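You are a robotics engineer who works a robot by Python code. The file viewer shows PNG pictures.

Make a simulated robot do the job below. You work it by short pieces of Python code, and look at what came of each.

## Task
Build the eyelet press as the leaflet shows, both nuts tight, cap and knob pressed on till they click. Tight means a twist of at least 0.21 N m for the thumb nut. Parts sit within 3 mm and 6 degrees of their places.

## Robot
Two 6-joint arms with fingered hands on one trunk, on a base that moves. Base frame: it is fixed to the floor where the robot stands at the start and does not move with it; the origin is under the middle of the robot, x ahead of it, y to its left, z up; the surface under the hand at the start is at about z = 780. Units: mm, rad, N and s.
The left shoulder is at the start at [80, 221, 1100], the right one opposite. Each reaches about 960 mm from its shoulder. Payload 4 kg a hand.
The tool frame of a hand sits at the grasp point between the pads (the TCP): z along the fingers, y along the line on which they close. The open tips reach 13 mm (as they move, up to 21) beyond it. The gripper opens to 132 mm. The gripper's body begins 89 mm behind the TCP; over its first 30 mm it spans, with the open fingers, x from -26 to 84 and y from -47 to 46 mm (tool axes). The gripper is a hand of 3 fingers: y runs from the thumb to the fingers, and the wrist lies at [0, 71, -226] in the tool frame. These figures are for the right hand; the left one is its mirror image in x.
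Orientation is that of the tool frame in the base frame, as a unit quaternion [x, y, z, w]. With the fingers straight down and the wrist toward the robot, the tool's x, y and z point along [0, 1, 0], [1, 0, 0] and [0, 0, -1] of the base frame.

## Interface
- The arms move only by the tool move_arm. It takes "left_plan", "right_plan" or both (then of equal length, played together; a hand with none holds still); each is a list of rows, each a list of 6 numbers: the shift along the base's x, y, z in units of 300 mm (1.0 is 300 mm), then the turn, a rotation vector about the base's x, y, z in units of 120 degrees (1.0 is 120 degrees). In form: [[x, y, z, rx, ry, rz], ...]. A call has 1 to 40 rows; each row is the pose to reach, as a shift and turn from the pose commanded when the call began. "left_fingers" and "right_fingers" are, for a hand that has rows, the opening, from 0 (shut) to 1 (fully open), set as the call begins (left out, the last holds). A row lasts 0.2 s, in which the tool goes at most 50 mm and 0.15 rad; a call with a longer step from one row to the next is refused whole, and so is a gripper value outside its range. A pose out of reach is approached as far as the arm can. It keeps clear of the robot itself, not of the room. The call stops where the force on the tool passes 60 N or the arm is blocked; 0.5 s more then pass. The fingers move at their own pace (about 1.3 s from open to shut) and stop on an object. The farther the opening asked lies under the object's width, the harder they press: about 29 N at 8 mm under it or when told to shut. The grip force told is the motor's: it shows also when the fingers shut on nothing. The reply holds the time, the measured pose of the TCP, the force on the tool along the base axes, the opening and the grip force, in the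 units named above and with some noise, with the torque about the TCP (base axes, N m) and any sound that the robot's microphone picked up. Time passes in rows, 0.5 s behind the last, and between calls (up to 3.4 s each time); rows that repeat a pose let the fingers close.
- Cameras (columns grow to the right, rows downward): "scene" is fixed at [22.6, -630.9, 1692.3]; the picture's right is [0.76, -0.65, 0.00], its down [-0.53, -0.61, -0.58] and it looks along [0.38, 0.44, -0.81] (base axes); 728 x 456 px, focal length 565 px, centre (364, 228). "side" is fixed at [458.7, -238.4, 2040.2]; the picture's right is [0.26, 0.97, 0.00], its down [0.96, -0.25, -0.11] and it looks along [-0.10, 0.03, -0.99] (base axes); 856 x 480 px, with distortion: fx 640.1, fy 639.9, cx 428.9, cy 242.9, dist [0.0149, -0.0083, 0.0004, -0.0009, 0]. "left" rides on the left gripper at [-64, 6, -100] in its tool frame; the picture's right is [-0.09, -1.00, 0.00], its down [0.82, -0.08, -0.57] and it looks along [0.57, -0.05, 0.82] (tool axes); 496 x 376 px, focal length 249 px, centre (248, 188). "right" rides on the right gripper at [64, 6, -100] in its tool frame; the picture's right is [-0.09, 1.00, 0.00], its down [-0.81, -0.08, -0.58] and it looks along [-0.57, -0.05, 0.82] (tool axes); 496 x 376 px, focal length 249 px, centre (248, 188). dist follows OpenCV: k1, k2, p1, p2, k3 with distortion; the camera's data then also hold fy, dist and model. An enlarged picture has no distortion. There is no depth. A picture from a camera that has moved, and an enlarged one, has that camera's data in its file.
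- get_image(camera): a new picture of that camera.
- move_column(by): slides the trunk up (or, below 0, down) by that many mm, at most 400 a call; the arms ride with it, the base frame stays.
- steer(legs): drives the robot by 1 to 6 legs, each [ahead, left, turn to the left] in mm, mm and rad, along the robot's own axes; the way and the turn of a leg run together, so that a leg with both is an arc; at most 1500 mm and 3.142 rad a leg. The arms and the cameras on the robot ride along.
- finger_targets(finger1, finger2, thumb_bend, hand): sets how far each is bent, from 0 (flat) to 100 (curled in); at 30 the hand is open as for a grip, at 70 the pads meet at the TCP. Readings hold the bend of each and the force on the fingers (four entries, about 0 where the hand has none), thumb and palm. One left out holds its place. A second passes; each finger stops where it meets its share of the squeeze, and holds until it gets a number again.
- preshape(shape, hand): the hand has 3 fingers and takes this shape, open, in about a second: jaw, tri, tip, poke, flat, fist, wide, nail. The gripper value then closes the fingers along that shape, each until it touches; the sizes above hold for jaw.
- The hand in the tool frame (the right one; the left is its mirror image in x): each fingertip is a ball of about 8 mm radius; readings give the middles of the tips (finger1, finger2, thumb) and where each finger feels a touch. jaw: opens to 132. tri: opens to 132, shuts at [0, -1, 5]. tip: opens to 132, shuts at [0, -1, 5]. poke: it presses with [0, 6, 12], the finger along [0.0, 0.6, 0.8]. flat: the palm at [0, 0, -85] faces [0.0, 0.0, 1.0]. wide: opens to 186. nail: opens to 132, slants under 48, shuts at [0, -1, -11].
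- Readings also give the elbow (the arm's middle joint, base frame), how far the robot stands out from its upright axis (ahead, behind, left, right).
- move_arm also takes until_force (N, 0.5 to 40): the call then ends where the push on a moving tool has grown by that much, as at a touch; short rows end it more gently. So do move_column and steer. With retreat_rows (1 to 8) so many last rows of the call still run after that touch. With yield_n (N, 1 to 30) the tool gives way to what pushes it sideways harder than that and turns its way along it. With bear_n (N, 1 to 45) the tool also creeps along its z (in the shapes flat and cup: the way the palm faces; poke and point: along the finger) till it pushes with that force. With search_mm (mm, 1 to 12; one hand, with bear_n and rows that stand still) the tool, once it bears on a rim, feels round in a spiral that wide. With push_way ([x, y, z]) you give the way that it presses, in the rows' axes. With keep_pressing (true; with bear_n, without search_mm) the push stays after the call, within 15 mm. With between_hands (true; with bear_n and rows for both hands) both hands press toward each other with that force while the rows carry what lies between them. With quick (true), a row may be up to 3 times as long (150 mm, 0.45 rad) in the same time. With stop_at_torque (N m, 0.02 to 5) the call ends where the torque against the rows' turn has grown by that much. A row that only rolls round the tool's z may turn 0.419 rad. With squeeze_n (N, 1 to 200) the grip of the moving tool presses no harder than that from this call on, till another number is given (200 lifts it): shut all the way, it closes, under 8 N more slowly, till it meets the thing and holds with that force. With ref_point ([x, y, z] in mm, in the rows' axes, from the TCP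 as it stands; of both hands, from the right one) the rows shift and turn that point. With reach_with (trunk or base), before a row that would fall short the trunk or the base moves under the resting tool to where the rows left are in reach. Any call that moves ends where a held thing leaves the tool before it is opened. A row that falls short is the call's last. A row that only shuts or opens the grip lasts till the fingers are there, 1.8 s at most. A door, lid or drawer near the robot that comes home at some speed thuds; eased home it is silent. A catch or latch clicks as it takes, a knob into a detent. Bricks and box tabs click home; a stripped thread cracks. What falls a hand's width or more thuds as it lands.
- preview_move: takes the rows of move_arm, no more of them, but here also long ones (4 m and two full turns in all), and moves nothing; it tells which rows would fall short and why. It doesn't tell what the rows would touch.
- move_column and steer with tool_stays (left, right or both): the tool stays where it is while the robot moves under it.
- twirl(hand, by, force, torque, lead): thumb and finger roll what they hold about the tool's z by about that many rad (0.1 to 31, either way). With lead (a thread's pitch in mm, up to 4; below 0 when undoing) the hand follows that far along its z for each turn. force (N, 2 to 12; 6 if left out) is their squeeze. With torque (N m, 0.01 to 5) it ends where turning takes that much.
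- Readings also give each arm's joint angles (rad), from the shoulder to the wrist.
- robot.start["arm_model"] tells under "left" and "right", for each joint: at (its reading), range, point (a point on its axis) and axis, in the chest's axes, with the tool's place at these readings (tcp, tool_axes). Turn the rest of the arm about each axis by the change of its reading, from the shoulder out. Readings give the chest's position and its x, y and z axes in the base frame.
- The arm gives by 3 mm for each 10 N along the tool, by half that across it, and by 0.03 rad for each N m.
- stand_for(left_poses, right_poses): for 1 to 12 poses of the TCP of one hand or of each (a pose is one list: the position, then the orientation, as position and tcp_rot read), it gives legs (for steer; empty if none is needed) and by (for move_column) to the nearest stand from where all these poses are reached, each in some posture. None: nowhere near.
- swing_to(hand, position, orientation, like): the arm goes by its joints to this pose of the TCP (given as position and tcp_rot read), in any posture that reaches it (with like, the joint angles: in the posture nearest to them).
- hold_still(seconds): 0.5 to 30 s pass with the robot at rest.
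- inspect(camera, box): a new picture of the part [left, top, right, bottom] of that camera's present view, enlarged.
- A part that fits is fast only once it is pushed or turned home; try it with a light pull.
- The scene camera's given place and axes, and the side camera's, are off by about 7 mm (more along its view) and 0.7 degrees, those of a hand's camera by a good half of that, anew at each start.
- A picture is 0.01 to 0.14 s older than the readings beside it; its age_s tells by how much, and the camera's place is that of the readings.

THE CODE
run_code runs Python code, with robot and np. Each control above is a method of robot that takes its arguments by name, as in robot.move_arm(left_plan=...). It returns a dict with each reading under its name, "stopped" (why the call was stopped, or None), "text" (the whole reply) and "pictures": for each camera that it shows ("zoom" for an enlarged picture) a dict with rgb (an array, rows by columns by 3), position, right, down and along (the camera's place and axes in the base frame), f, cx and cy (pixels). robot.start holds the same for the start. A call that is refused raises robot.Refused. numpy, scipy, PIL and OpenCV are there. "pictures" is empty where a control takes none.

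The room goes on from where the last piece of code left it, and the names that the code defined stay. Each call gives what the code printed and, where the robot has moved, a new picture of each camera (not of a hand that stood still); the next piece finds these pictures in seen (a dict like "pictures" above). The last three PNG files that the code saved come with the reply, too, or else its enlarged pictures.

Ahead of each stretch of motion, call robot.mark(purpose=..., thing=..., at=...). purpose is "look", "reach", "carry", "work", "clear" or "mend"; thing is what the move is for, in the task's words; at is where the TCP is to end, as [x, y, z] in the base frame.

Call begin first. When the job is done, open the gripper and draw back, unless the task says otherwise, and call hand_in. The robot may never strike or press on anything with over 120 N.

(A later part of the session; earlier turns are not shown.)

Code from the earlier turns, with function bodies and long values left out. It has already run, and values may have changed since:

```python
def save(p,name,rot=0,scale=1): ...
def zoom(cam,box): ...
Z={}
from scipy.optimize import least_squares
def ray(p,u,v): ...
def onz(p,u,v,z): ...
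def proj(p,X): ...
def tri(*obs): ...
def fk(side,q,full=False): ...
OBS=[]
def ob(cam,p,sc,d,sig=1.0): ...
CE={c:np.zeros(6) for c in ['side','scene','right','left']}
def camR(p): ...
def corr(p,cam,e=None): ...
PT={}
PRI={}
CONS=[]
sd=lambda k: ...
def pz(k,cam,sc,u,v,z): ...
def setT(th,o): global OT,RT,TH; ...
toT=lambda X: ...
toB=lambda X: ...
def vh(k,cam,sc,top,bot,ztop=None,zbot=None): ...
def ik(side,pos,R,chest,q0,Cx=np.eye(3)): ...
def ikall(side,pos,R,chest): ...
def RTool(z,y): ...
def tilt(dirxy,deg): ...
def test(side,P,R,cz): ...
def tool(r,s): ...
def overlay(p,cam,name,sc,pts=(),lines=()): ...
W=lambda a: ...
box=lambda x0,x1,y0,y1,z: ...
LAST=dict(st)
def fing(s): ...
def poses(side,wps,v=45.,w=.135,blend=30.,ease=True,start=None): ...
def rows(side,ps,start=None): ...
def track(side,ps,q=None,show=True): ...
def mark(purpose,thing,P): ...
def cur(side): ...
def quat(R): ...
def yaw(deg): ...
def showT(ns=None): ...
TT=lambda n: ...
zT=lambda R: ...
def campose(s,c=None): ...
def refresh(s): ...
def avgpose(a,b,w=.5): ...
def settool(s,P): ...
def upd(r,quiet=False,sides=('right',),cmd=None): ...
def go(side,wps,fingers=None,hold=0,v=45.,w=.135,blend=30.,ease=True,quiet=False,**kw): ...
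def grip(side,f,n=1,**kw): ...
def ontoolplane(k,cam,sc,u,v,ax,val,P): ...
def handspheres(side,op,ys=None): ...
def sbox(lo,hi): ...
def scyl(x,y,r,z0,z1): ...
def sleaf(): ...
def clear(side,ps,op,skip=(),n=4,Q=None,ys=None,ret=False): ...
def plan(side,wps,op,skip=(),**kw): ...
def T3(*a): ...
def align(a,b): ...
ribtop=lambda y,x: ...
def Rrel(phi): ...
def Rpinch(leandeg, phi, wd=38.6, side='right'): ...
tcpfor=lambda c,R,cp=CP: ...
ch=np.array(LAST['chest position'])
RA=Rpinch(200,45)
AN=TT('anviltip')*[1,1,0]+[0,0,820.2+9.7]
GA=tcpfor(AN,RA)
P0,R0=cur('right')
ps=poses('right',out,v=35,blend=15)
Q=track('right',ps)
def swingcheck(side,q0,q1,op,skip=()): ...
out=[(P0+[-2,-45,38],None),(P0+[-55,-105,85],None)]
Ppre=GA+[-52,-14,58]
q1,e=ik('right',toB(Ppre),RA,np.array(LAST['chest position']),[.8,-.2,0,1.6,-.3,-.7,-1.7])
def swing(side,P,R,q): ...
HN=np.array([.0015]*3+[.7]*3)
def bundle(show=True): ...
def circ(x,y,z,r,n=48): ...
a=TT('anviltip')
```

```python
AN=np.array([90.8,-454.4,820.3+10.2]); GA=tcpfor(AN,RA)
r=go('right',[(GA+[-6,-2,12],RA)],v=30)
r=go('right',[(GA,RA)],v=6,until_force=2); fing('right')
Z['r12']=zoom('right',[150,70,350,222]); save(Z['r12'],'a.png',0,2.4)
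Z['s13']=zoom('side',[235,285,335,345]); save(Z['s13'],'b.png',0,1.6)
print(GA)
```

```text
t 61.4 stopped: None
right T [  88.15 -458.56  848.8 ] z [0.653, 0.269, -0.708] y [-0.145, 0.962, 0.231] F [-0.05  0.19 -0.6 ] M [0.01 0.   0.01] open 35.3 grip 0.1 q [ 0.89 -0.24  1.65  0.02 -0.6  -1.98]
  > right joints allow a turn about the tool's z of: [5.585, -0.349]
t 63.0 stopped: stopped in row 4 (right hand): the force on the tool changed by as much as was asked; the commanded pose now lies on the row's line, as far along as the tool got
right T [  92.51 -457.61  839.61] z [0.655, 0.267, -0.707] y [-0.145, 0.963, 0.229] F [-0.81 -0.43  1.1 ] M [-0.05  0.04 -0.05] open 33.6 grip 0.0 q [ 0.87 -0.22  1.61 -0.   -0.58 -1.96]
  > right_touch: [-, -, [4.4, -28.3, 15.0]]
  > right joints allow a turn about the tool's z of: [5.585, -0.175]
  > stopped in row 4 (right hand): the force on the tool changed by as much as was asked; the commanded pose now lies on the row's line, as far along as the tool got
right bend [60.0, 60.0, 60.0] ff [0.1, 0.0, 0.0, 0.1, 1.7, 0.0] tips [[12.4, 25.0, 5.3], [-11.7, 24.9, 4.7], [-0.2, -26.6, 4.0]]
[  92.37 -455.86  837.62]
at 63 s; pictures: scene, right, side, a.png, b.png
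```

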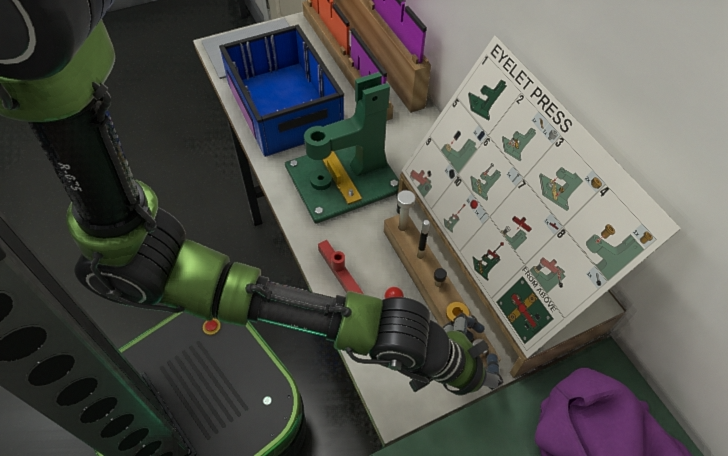

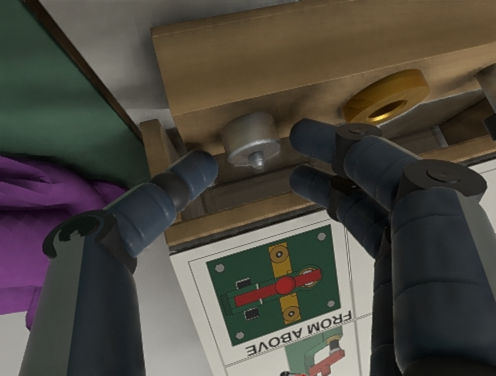

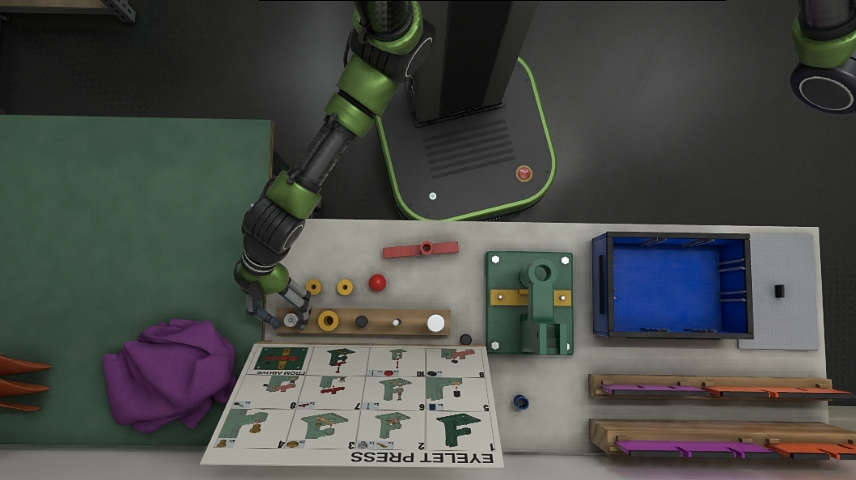

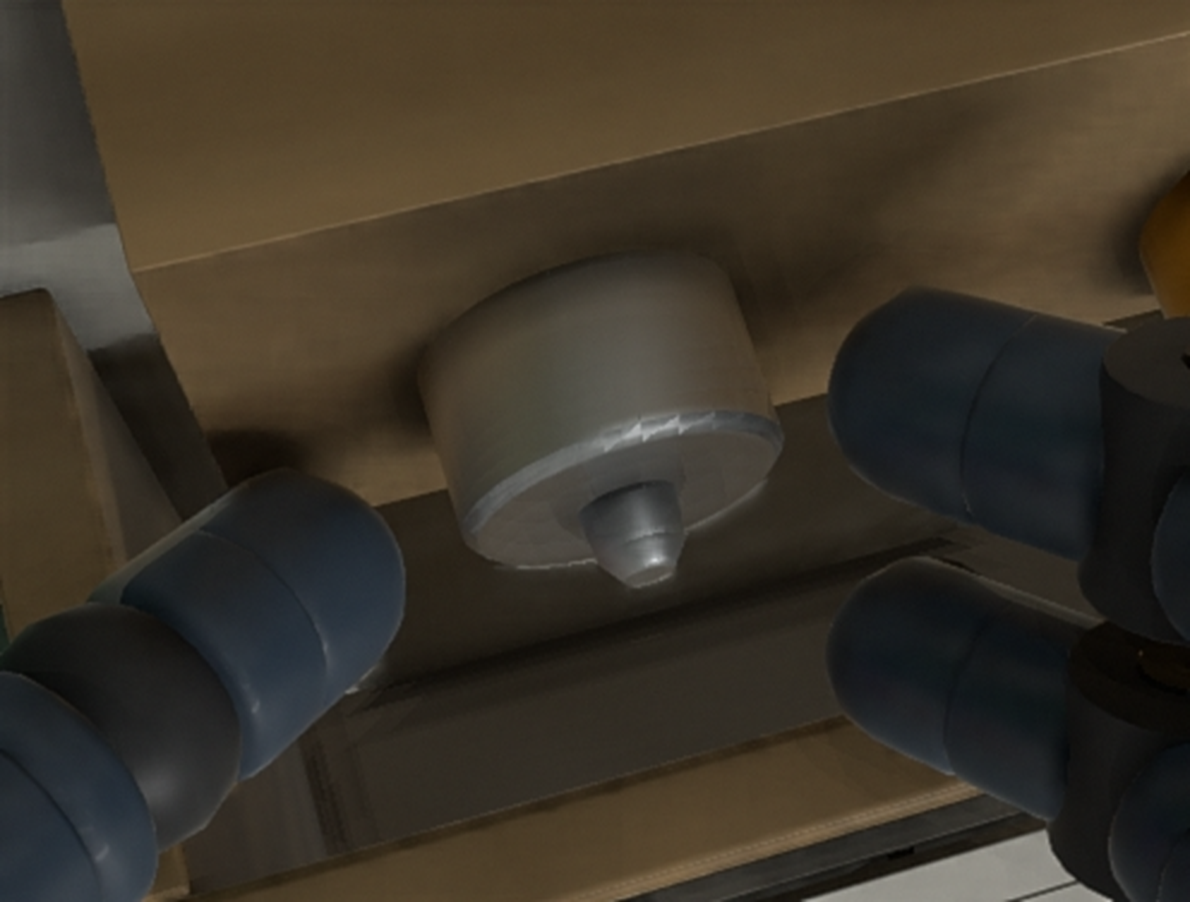

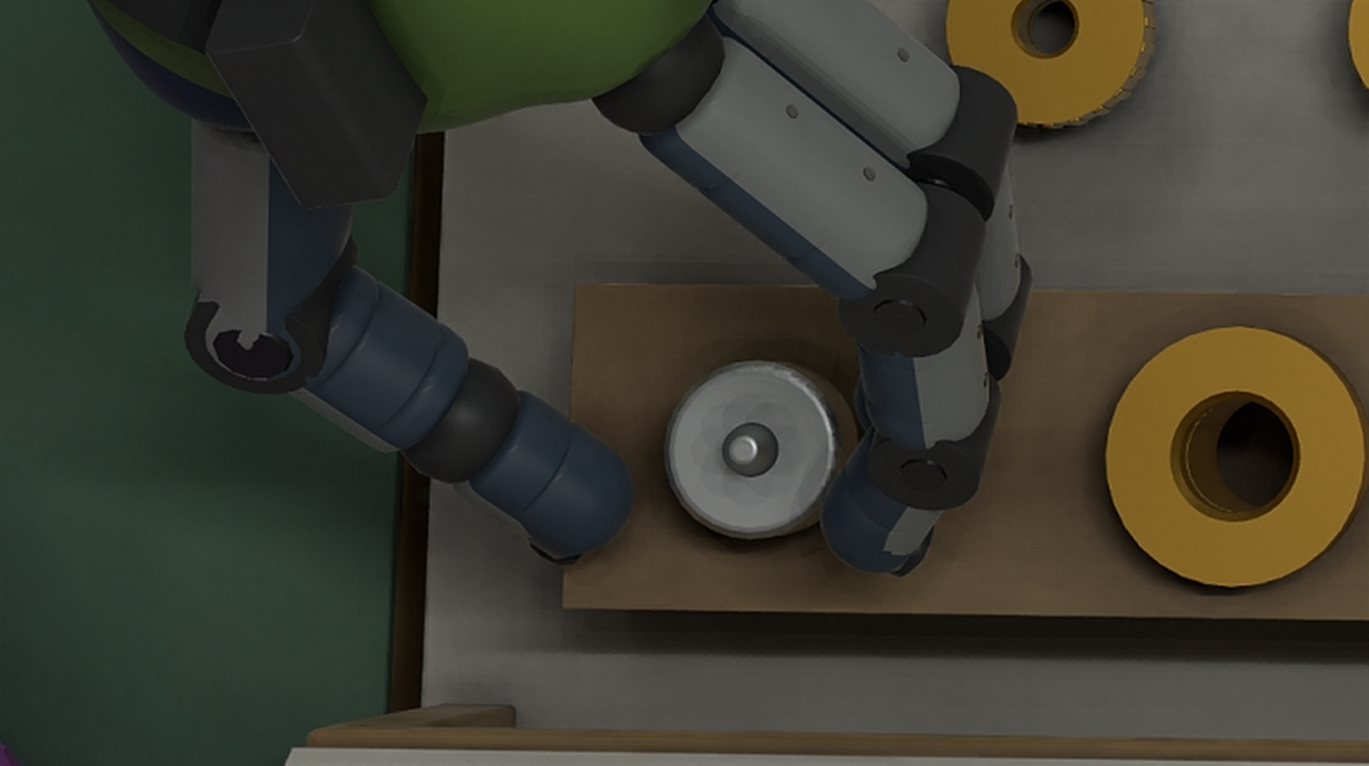

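```python
P0,_=cur('right')
ps=[(toB(P0+d),RA) for d in([0,.5,.2],[0,1.0,0],[0,1.4,-.5],[0,1.4,-1.1],[0,1.4,-1.1])]
r=upd(robot.move_arm(right_plan=rows('right',ps),right_fingers=25/132,squeeze_n=12),False,('right',),{'right':ps[-1]}); fing('right')
r=upd(robot.finger_targets(finger1=70,thumb_bend=70,hand='right'),False,('right',),{'right':tool(LAST,'right')}); fing('right')
Z['r12']=zoom('right',[150,70,350,222]); save(Z['r12'],'a.png',0,2.4)
Z['s13']=zoom('side',[235,285,335,345]); save(Z['s13'],'b.png',0,1.6)
```

```text
t 64.7 stopped: None
right T [  91.9  -454.14  837.25] z [0.651, 0.271, -0.709] y [-0.155, 0.962, 0.226] F [ 0.54 -2.34  1.4 ] M [-0.    0.01 -0.02] open 25.4 grip 1.3 q [ 0.87 -0.23  1.61  0.   -0.57 -1.97]
  > right_touch: [-, -, [3.2, -15.2, 6.9]]
  > right joints allow a turn about the tool's z of: [5.585, -0.175]
right bend [63.0, 63.0, 63.0] ff [0.1, 0.0, 0.0, 0.0, 2.1, 0.0] tips [[12.3, 19.8, 5.3], [-12.6, 19.8, 4.2], [0.3, -19.7, 2.9]]
t 66.0 stopped: None
right T [  92.21 -456.96  839.2 ] z [0.654, 0.267, -0.708] y [-0.153, 0.963, 0.222] F [-0.01 -6.74  4.5 ] M [-0.09 -0.02 -0.01] open 22.9 grip 8.2 q [ 0.87 -0.22  1.61  0.   -0.57 -1.97]
  > right_mean force: [-1.68, -3.2, 3.56]
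  > right_touch: [[10.5, 16.0, 10.3], -, [2.8, -8.8, 7.6]]
right bend [61.0, 63.0, 68.0] ff [5.8, 0.0, 0.0, 0.0, 11.2, 0.0] tips [[12.2, 20.4, 8.8], [-12.1, 21.2, 4.9], [-0.2, -14.9, 6.8]]
at 66 s; pictures: scene, right, side, a.png, b.png
```

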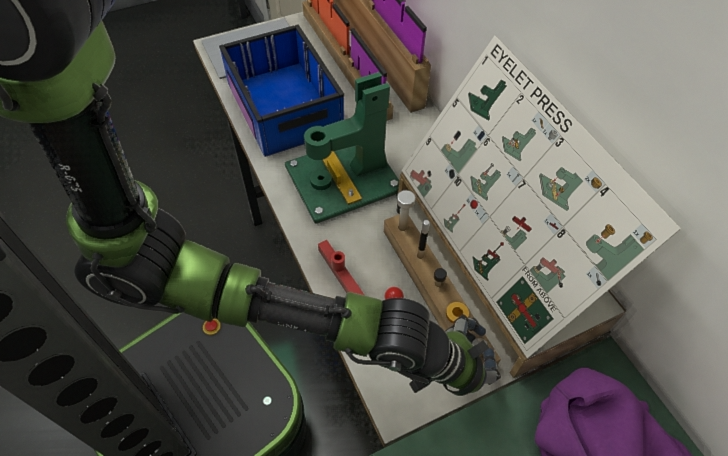

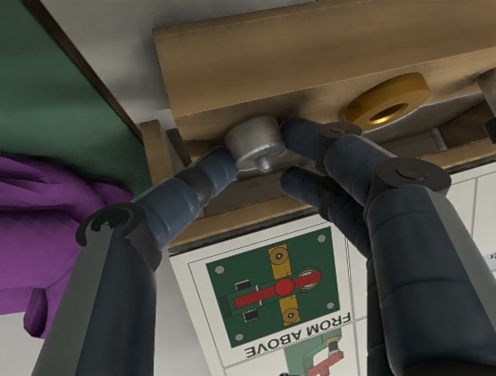

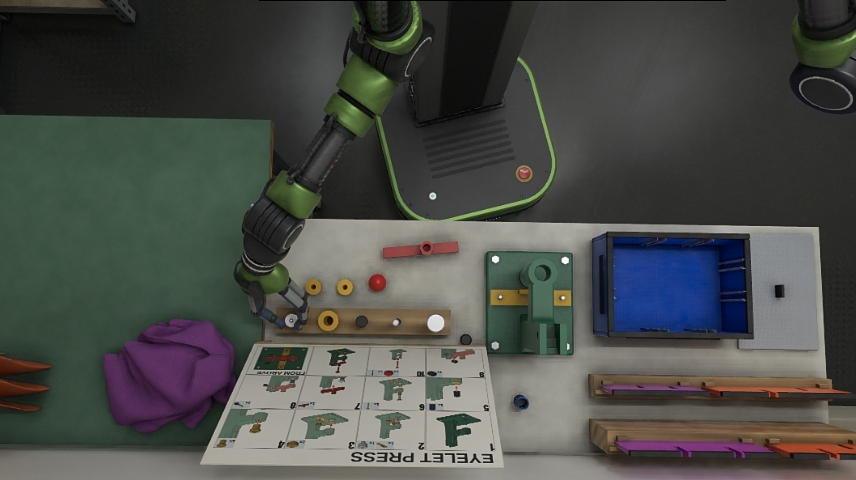

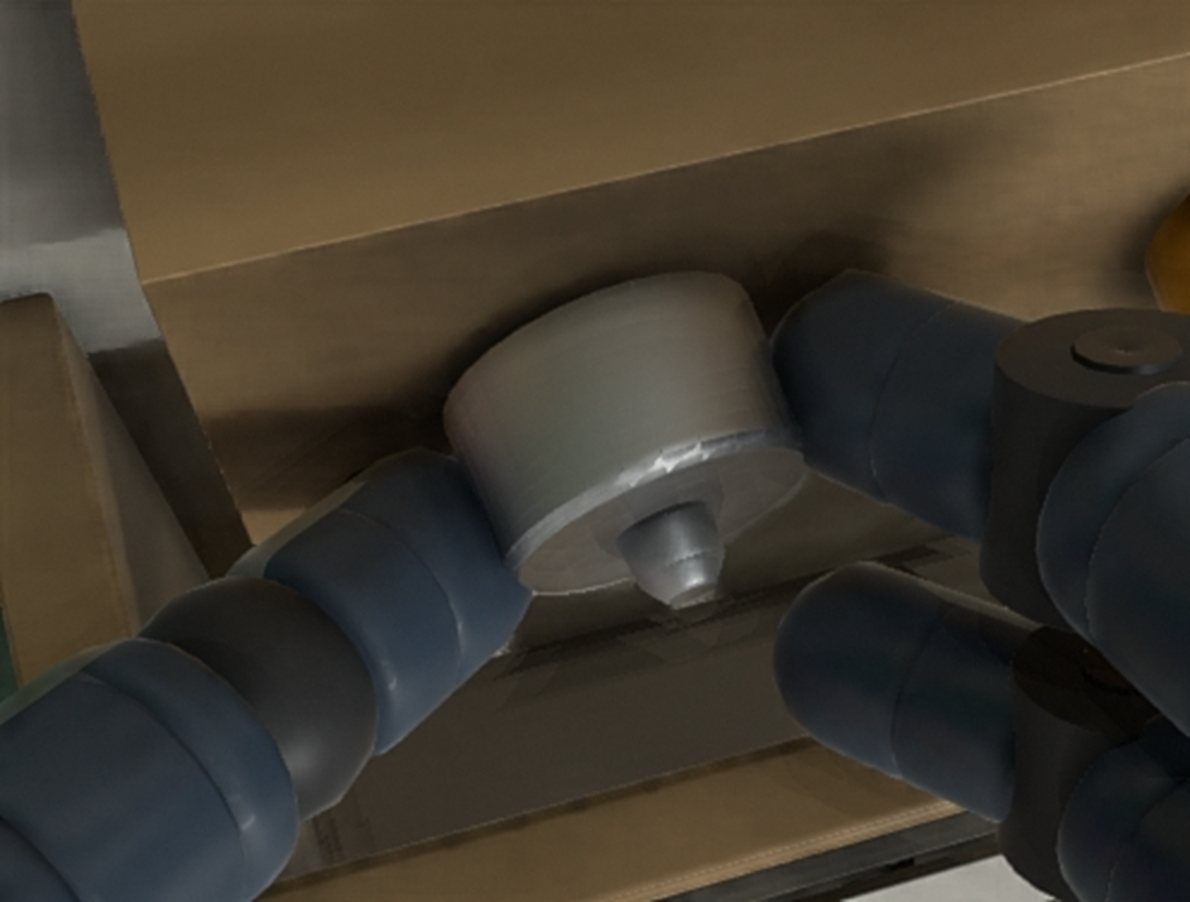

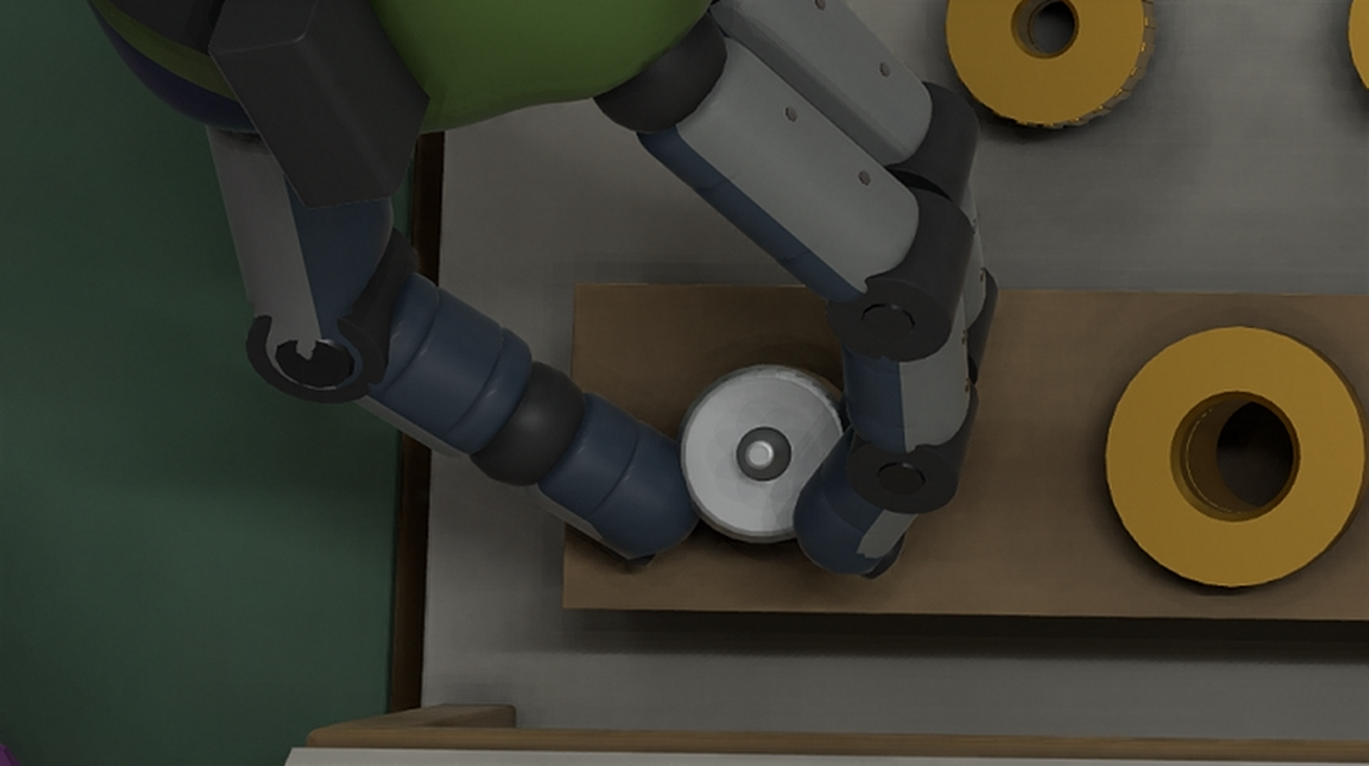

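```python
mark('carry','anvil',tcpfor([0,0,821],RA))
P0,R0=cur('right')
ps=[(toB(P0+d),R0) for d in([0,-1.2,1],[0,-2.2,2.5],[0,-2.5,5],[0,-2.5,9],[0,-2.5,14],[0,-2.5,20],[0,-2.5,25],[0,-2.5,28])]
r=upd(robot.move_arm(right_plan=rows('right',ps)),False,('right',),{'right':ps[-1]}); fing('right')
Z['r12']=zoom('right',[150,50,350,202]); save(Z['r12'],'a.png',0,2.4)
Z['s13']=zoom('side',[235,285,335,345]); save(Z['s13'],'b.png',0,1.6)
Z['c9']=zoom('scene',[425,295,545,385]); save(Z['c9'],'c.png',0,1.6)
```

```text
t 67.8 stopped: stopped in row 8 (right hand): the held thing left the tool; the commanded pose is now the measured one
right T [  91.58 -456.36  854.43] z [0.652, 0.272, -0.708] y [-0.154, 0.962, 0.228] F [-0.7  -0.09 -0.1 ] M [-0.03 -0.01 -0.02] open 10.7 grip 0.1 q [ 0.87 -0.24  1.67  0.01 -0.62 -1.98]
  > right joints allow a turn about the tool's z of: [5.585, -0.349]
  > stopped in row 8 (right hand): the held thing left the tool; the commanded pose is now the measured one
right bend [66.0, 63.0, 70.0] ff [0.0, 0.1, 0.1, 0.0, 0.1, 0.0] tips [[12.5, 13.0, 7.5], [-12.1, 21.2, 4.9], [-0.1, -9.1, 3.7]]
at 68 s; pictures: scene, right, side, a.png, b.png, c.png
```

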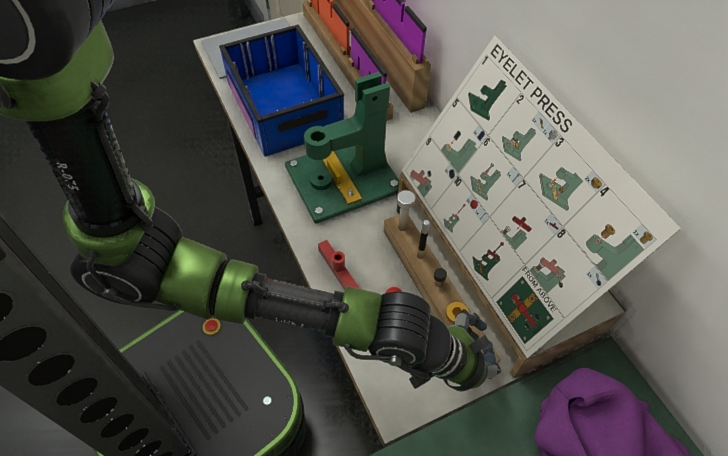

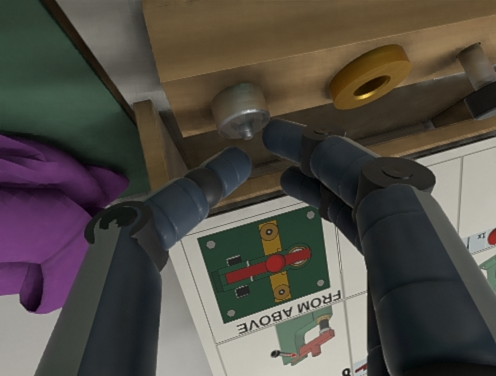

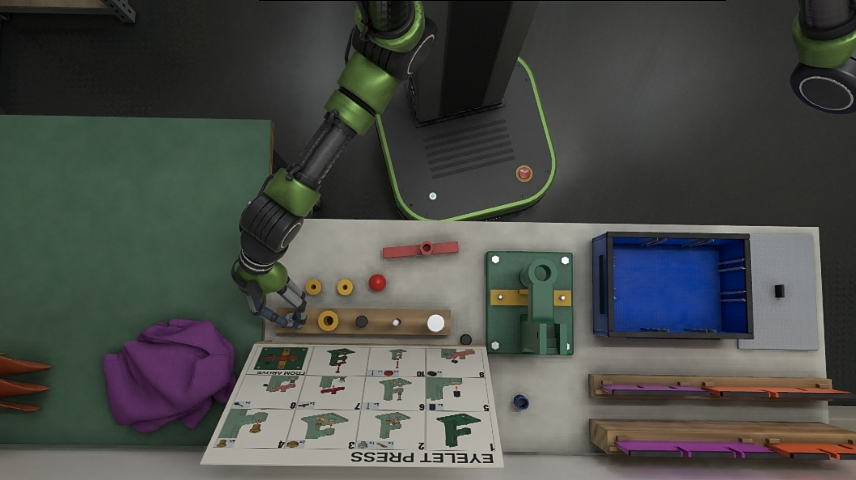

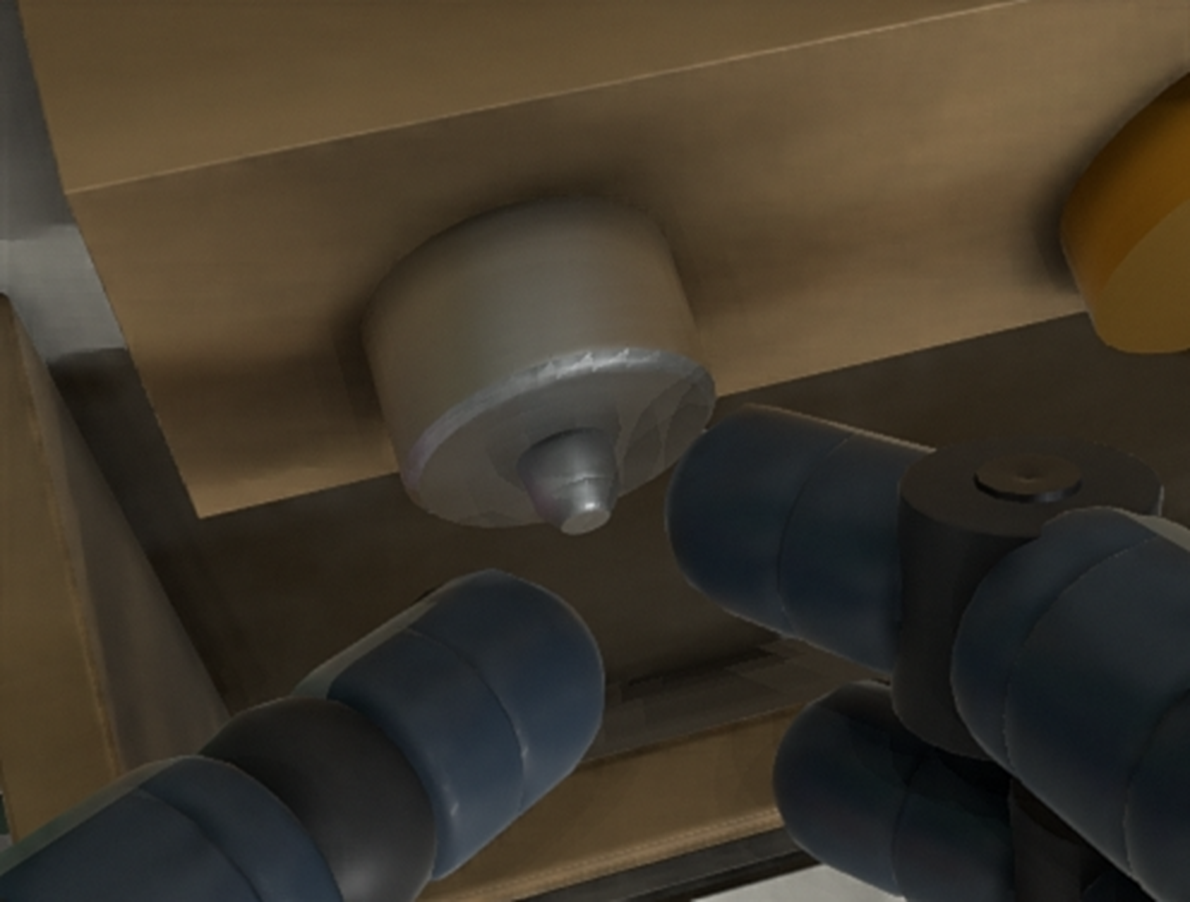

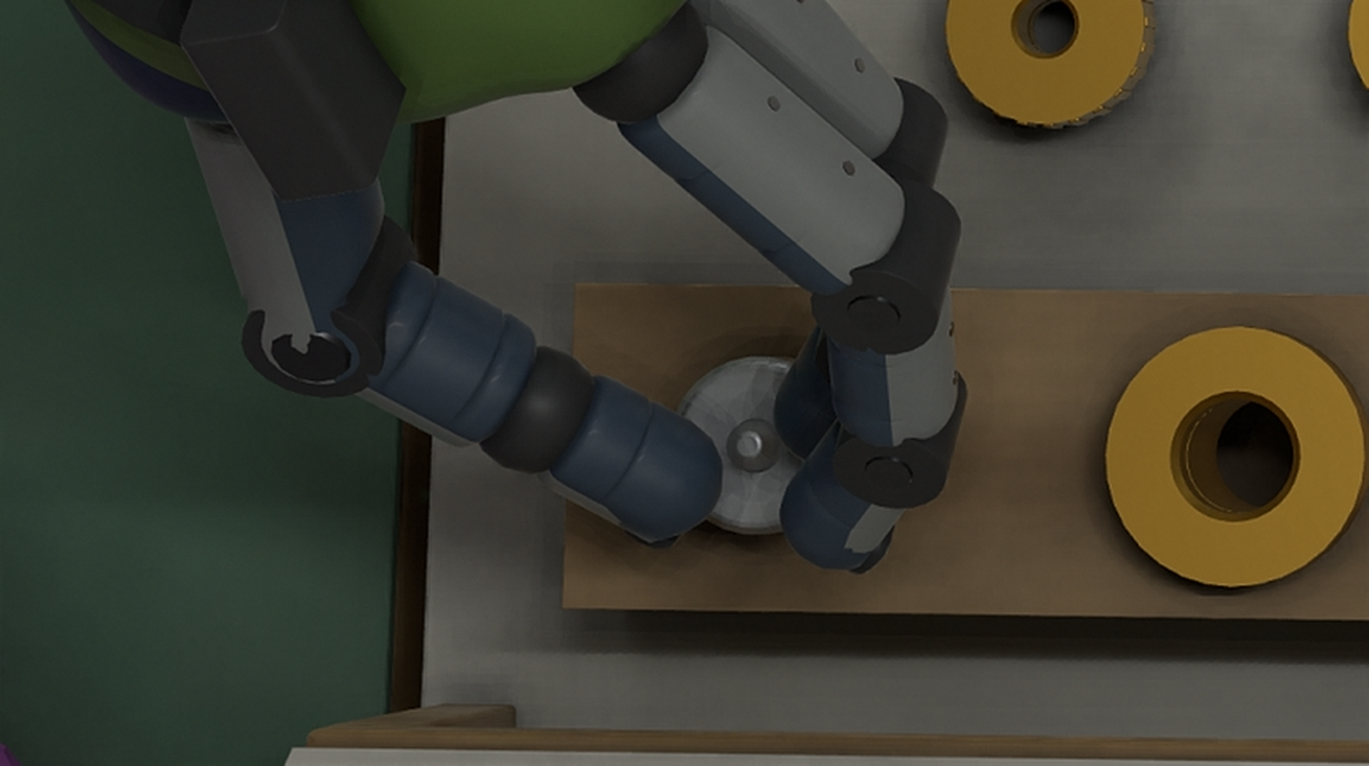

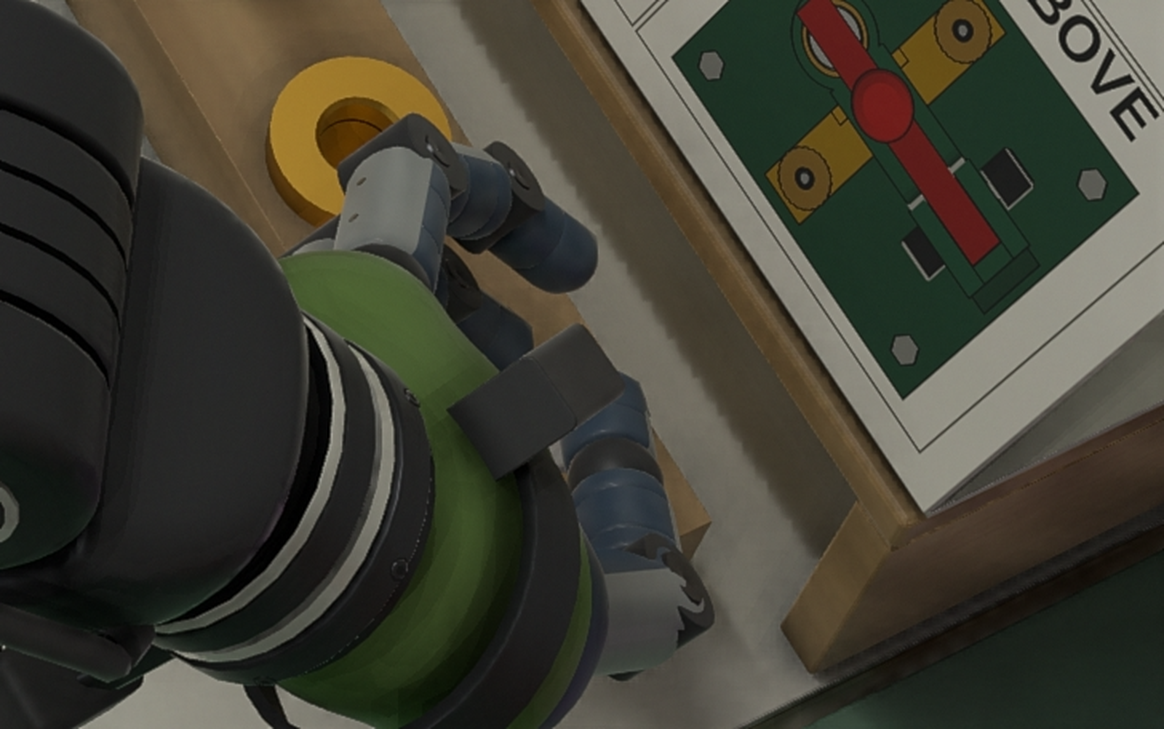

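```python
print(toT(pz('s13','side',1.6,749,443,840)),toT(pz('r12','right',2.4,585,518,840)))
RA=Rpinch(200,54); a=toT(pz('s13','side',1.6,749,443,840))
CP=np.array([6,0,4.9]); AN=np.array([a[0],a[1],820.3+10.4]); GA=tcpfor(AN,RA,CP); print(GA)
clear('right',[(toB(GA),RA)],30,n=4); clear('right',[(toB(tcpfor([0,0,821+h],RA,CP)),RA) for h in(0,16)],30,n=5)
print(ik('right',toB(tcpfor([0,0,821],RA,CP)),RA,np.array(LAST['chest position']),[0,0,0,1.5,-.5,-1,-1.3]))
mark('mend','anvil',GA)
r=go('right',[(GA+[0,0,11],RA)],v=8,w=.06,fingers=30/132,hold=1,squeeze_n=29)
r=go('right',[(GA,RA)],v=5,until_force=1.5); fing('right')
Z['r12']=zoom('right',[150,70,350,222]); save(Z['r12'],'a.png',0,2.4)
Z['s13']=zoom('side',[235,285,335,345]); save(Z['s13'],'b.png',0,1.6)
```

```text
[  90.39 -453.89  840.  ] [  88.61 -454.53  840.  ]
[  90.53 -455.89  838.18]
clear: [('rack', (1.2, 'thtip', 0)), ('bush', (19.8, 'f1tip', 0)), ('leaf', (26.2, 'f2tip', 0)), ('table', (40.1, 'thtip', 0))]
clear: [('boss', (1.2, 'thtip', 0)), ('head', (5.2, 'f2', 1)), ('rib', (9.0, 'thtip', 0)), ('plate', (15.2, 'thtip', 0)), ('fence', (17.1, 'thtip', 0))]
(array([-0.91, -0.12,  0.  ,  1.4 , -0.91, -1.47,  0.06]), np.float64(5.290822410757356e-15))
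t 70.0 stopped: None
right T [  89.77 -455.19  848.75] z [0.747, 0.303, -0.592] y [-0.183, 0.949, 0.255] F [-0.52  0.38  0.1 ] M [0.02 0.05 0.02] open 29.4 grip 0.2 q [ 0.95 -0.26  1.59  0.33 -0.46 -2.21]
  > right joints allow a turn about the tool's z of: [5.76, 0.0]
t 71.8 stopped: stopped in row 4 (right hand): the force on the tool changed by as much as was asked; the commanded pose now lies on the row's line, as far along as the tool got
right T [  90.7  -454.6   839.85] z [0.749, 0.302, -0.59] y [-0.183, 0.95, 0.254] F [-0.79 -0.53  0.8 ] M [-0.04 -0.02  0.01] open 29.5 grip 0.0 q [ 0.95 -0.24  1.55  0.35 -0.43 -2.23]
  > right_touch: [-, -, [5.2, -25.3, 15.3]]
  > right joints allow a turn about the tool's z of: [5.76, 0.0]
  > stopped in row 4 (right hand): the force on the tool changed by as much as was asked; the commanded pose now lies on the row's line, as far along as the tool got
right bend [61.0, 61.0, 61.0] ff [0.1, 0.0, 0.0, 0.1, 1.1, 0.0] tips [[12.1, 22.6, 4.7], [-11.9, 22.7, 5.5], [-0.7, -23.8, 4.6]]
at 72 s; pictures: scene, right, side, a.png, b.png
```

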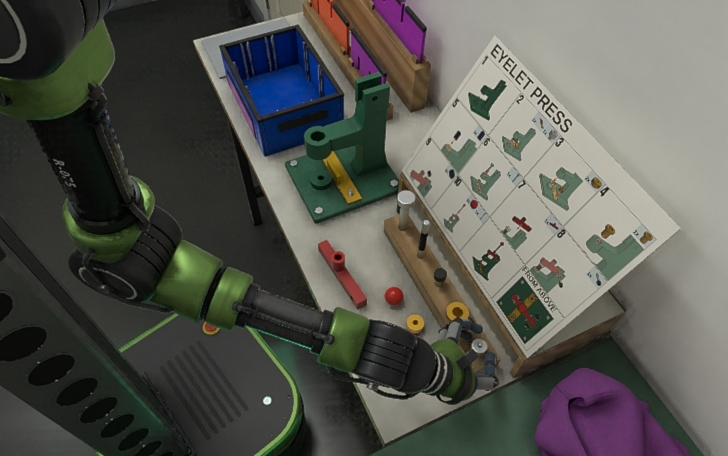

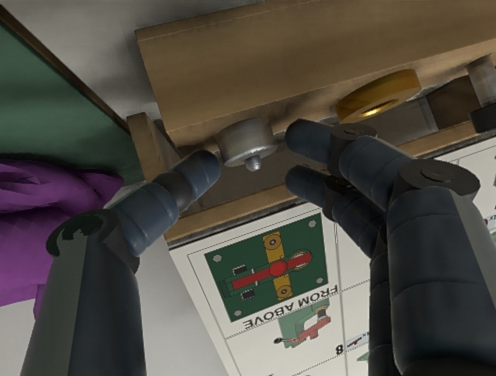

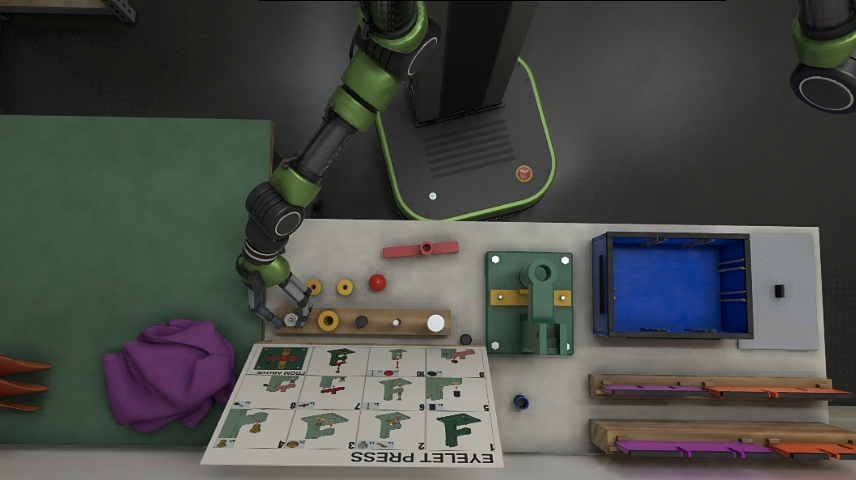

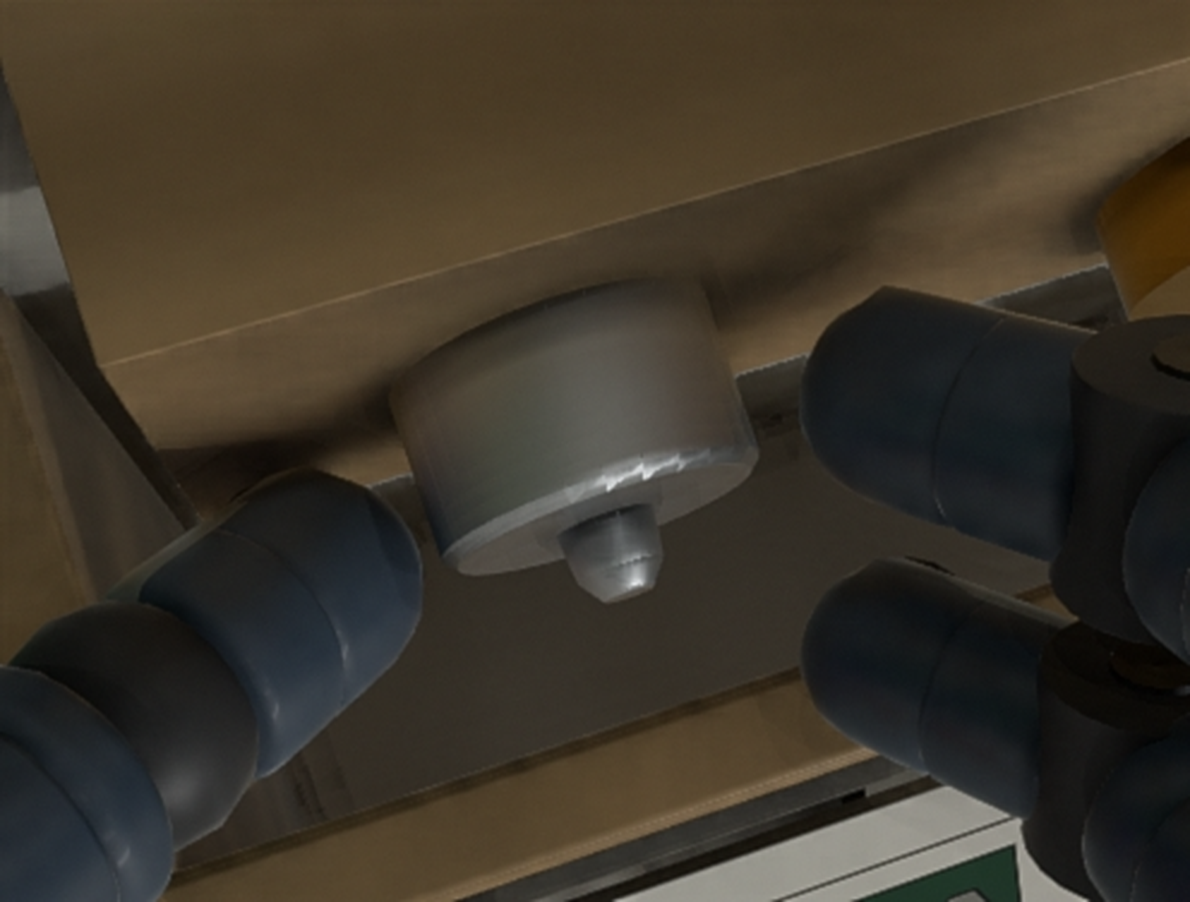

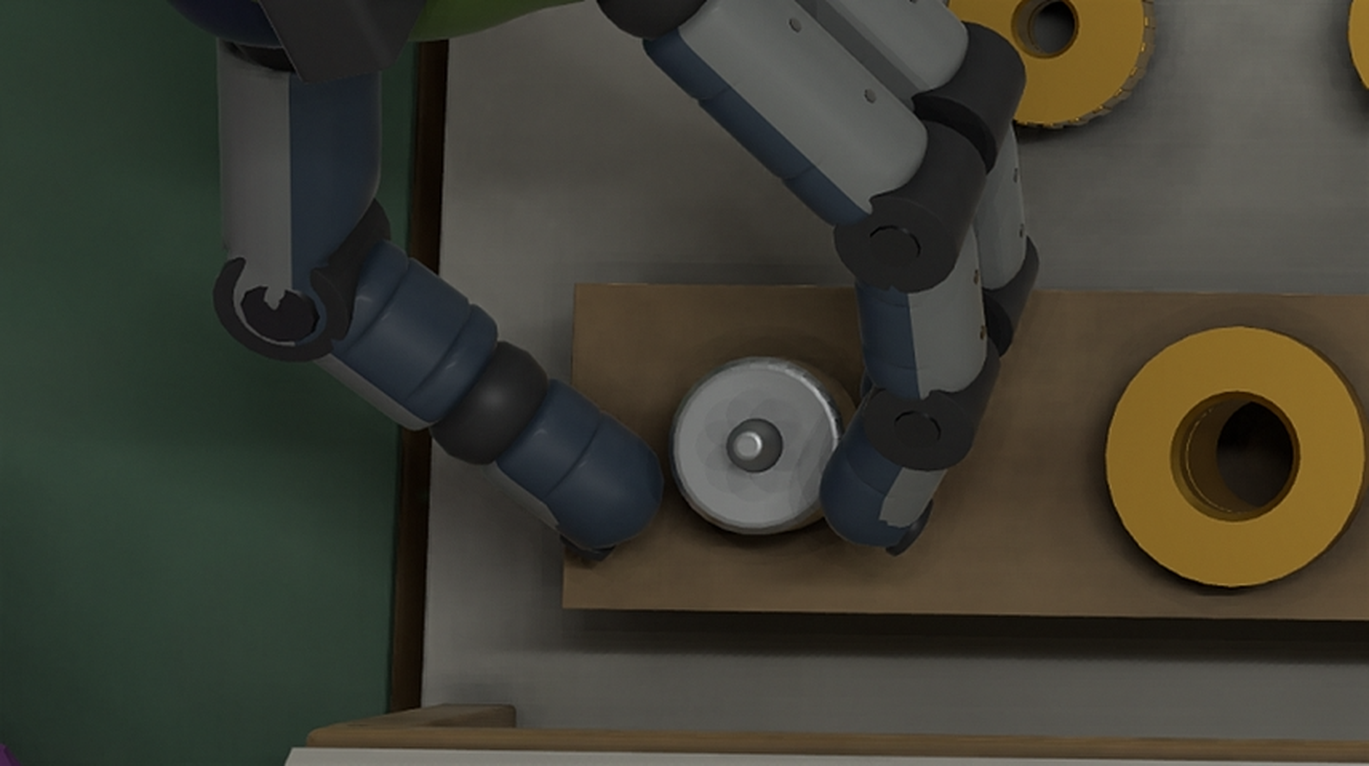

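```python
P0,_=cur('right')
ps=[(toB(P0+d),RA) for d in([-.5,-1.2,.4],[-.7,-1.6,.2],[-.7,-1.6,-.4],[-.7,-1.6,-.8],[-.7,-1.6,-.8],[-.7,-1.6,-.8])]
r=upd(robot.move_arm(right_plan=rows('right',ps),right_fingers=21/132),False,('right',),{'right':ps[-1]}); fing('right')
Z['r12']=zoom('right',[150,70,350,222]); save(Z['r12'],'a.png',0,2.4)
Z['s13']=zoom('side',[235,285,335,345]); save(Z['s13'],'b.png',0,1.6)
```

```text
t 74.1 stopped: None
right T [  90.09 -457.02  839.3 ] z [0.75, 0.306, -0.586] y [-0.184, 0.948, 0.259] F [ 0.22 -0.04  1.3 ] M [0.04 0.   0.01] open 22.7 grip 2.9 q [ 0.96 -0.24  1.54  0.38 -0.43 -2.26]
  > right_mean force: [0.33, -0.41, 0.34]
  > right_touch: [[10.1, 13.0, 4.3], -, [1.7, -12.5, 4.4]]
  > right joints allow a turn about the tool's z of: [5.76, 0.0]
right bend [63.0, 65.0, 63.0] ff [1.6, 0.0, 0.0, 0.0, 1.3, 0.0] tips [[12.1, 19.0, 5.1], [-11.8, 17.0, 3.6], [0.0, -18.7, 4.2]]
at 74 s; pictures: scene, right, side, a.png, b.png
```

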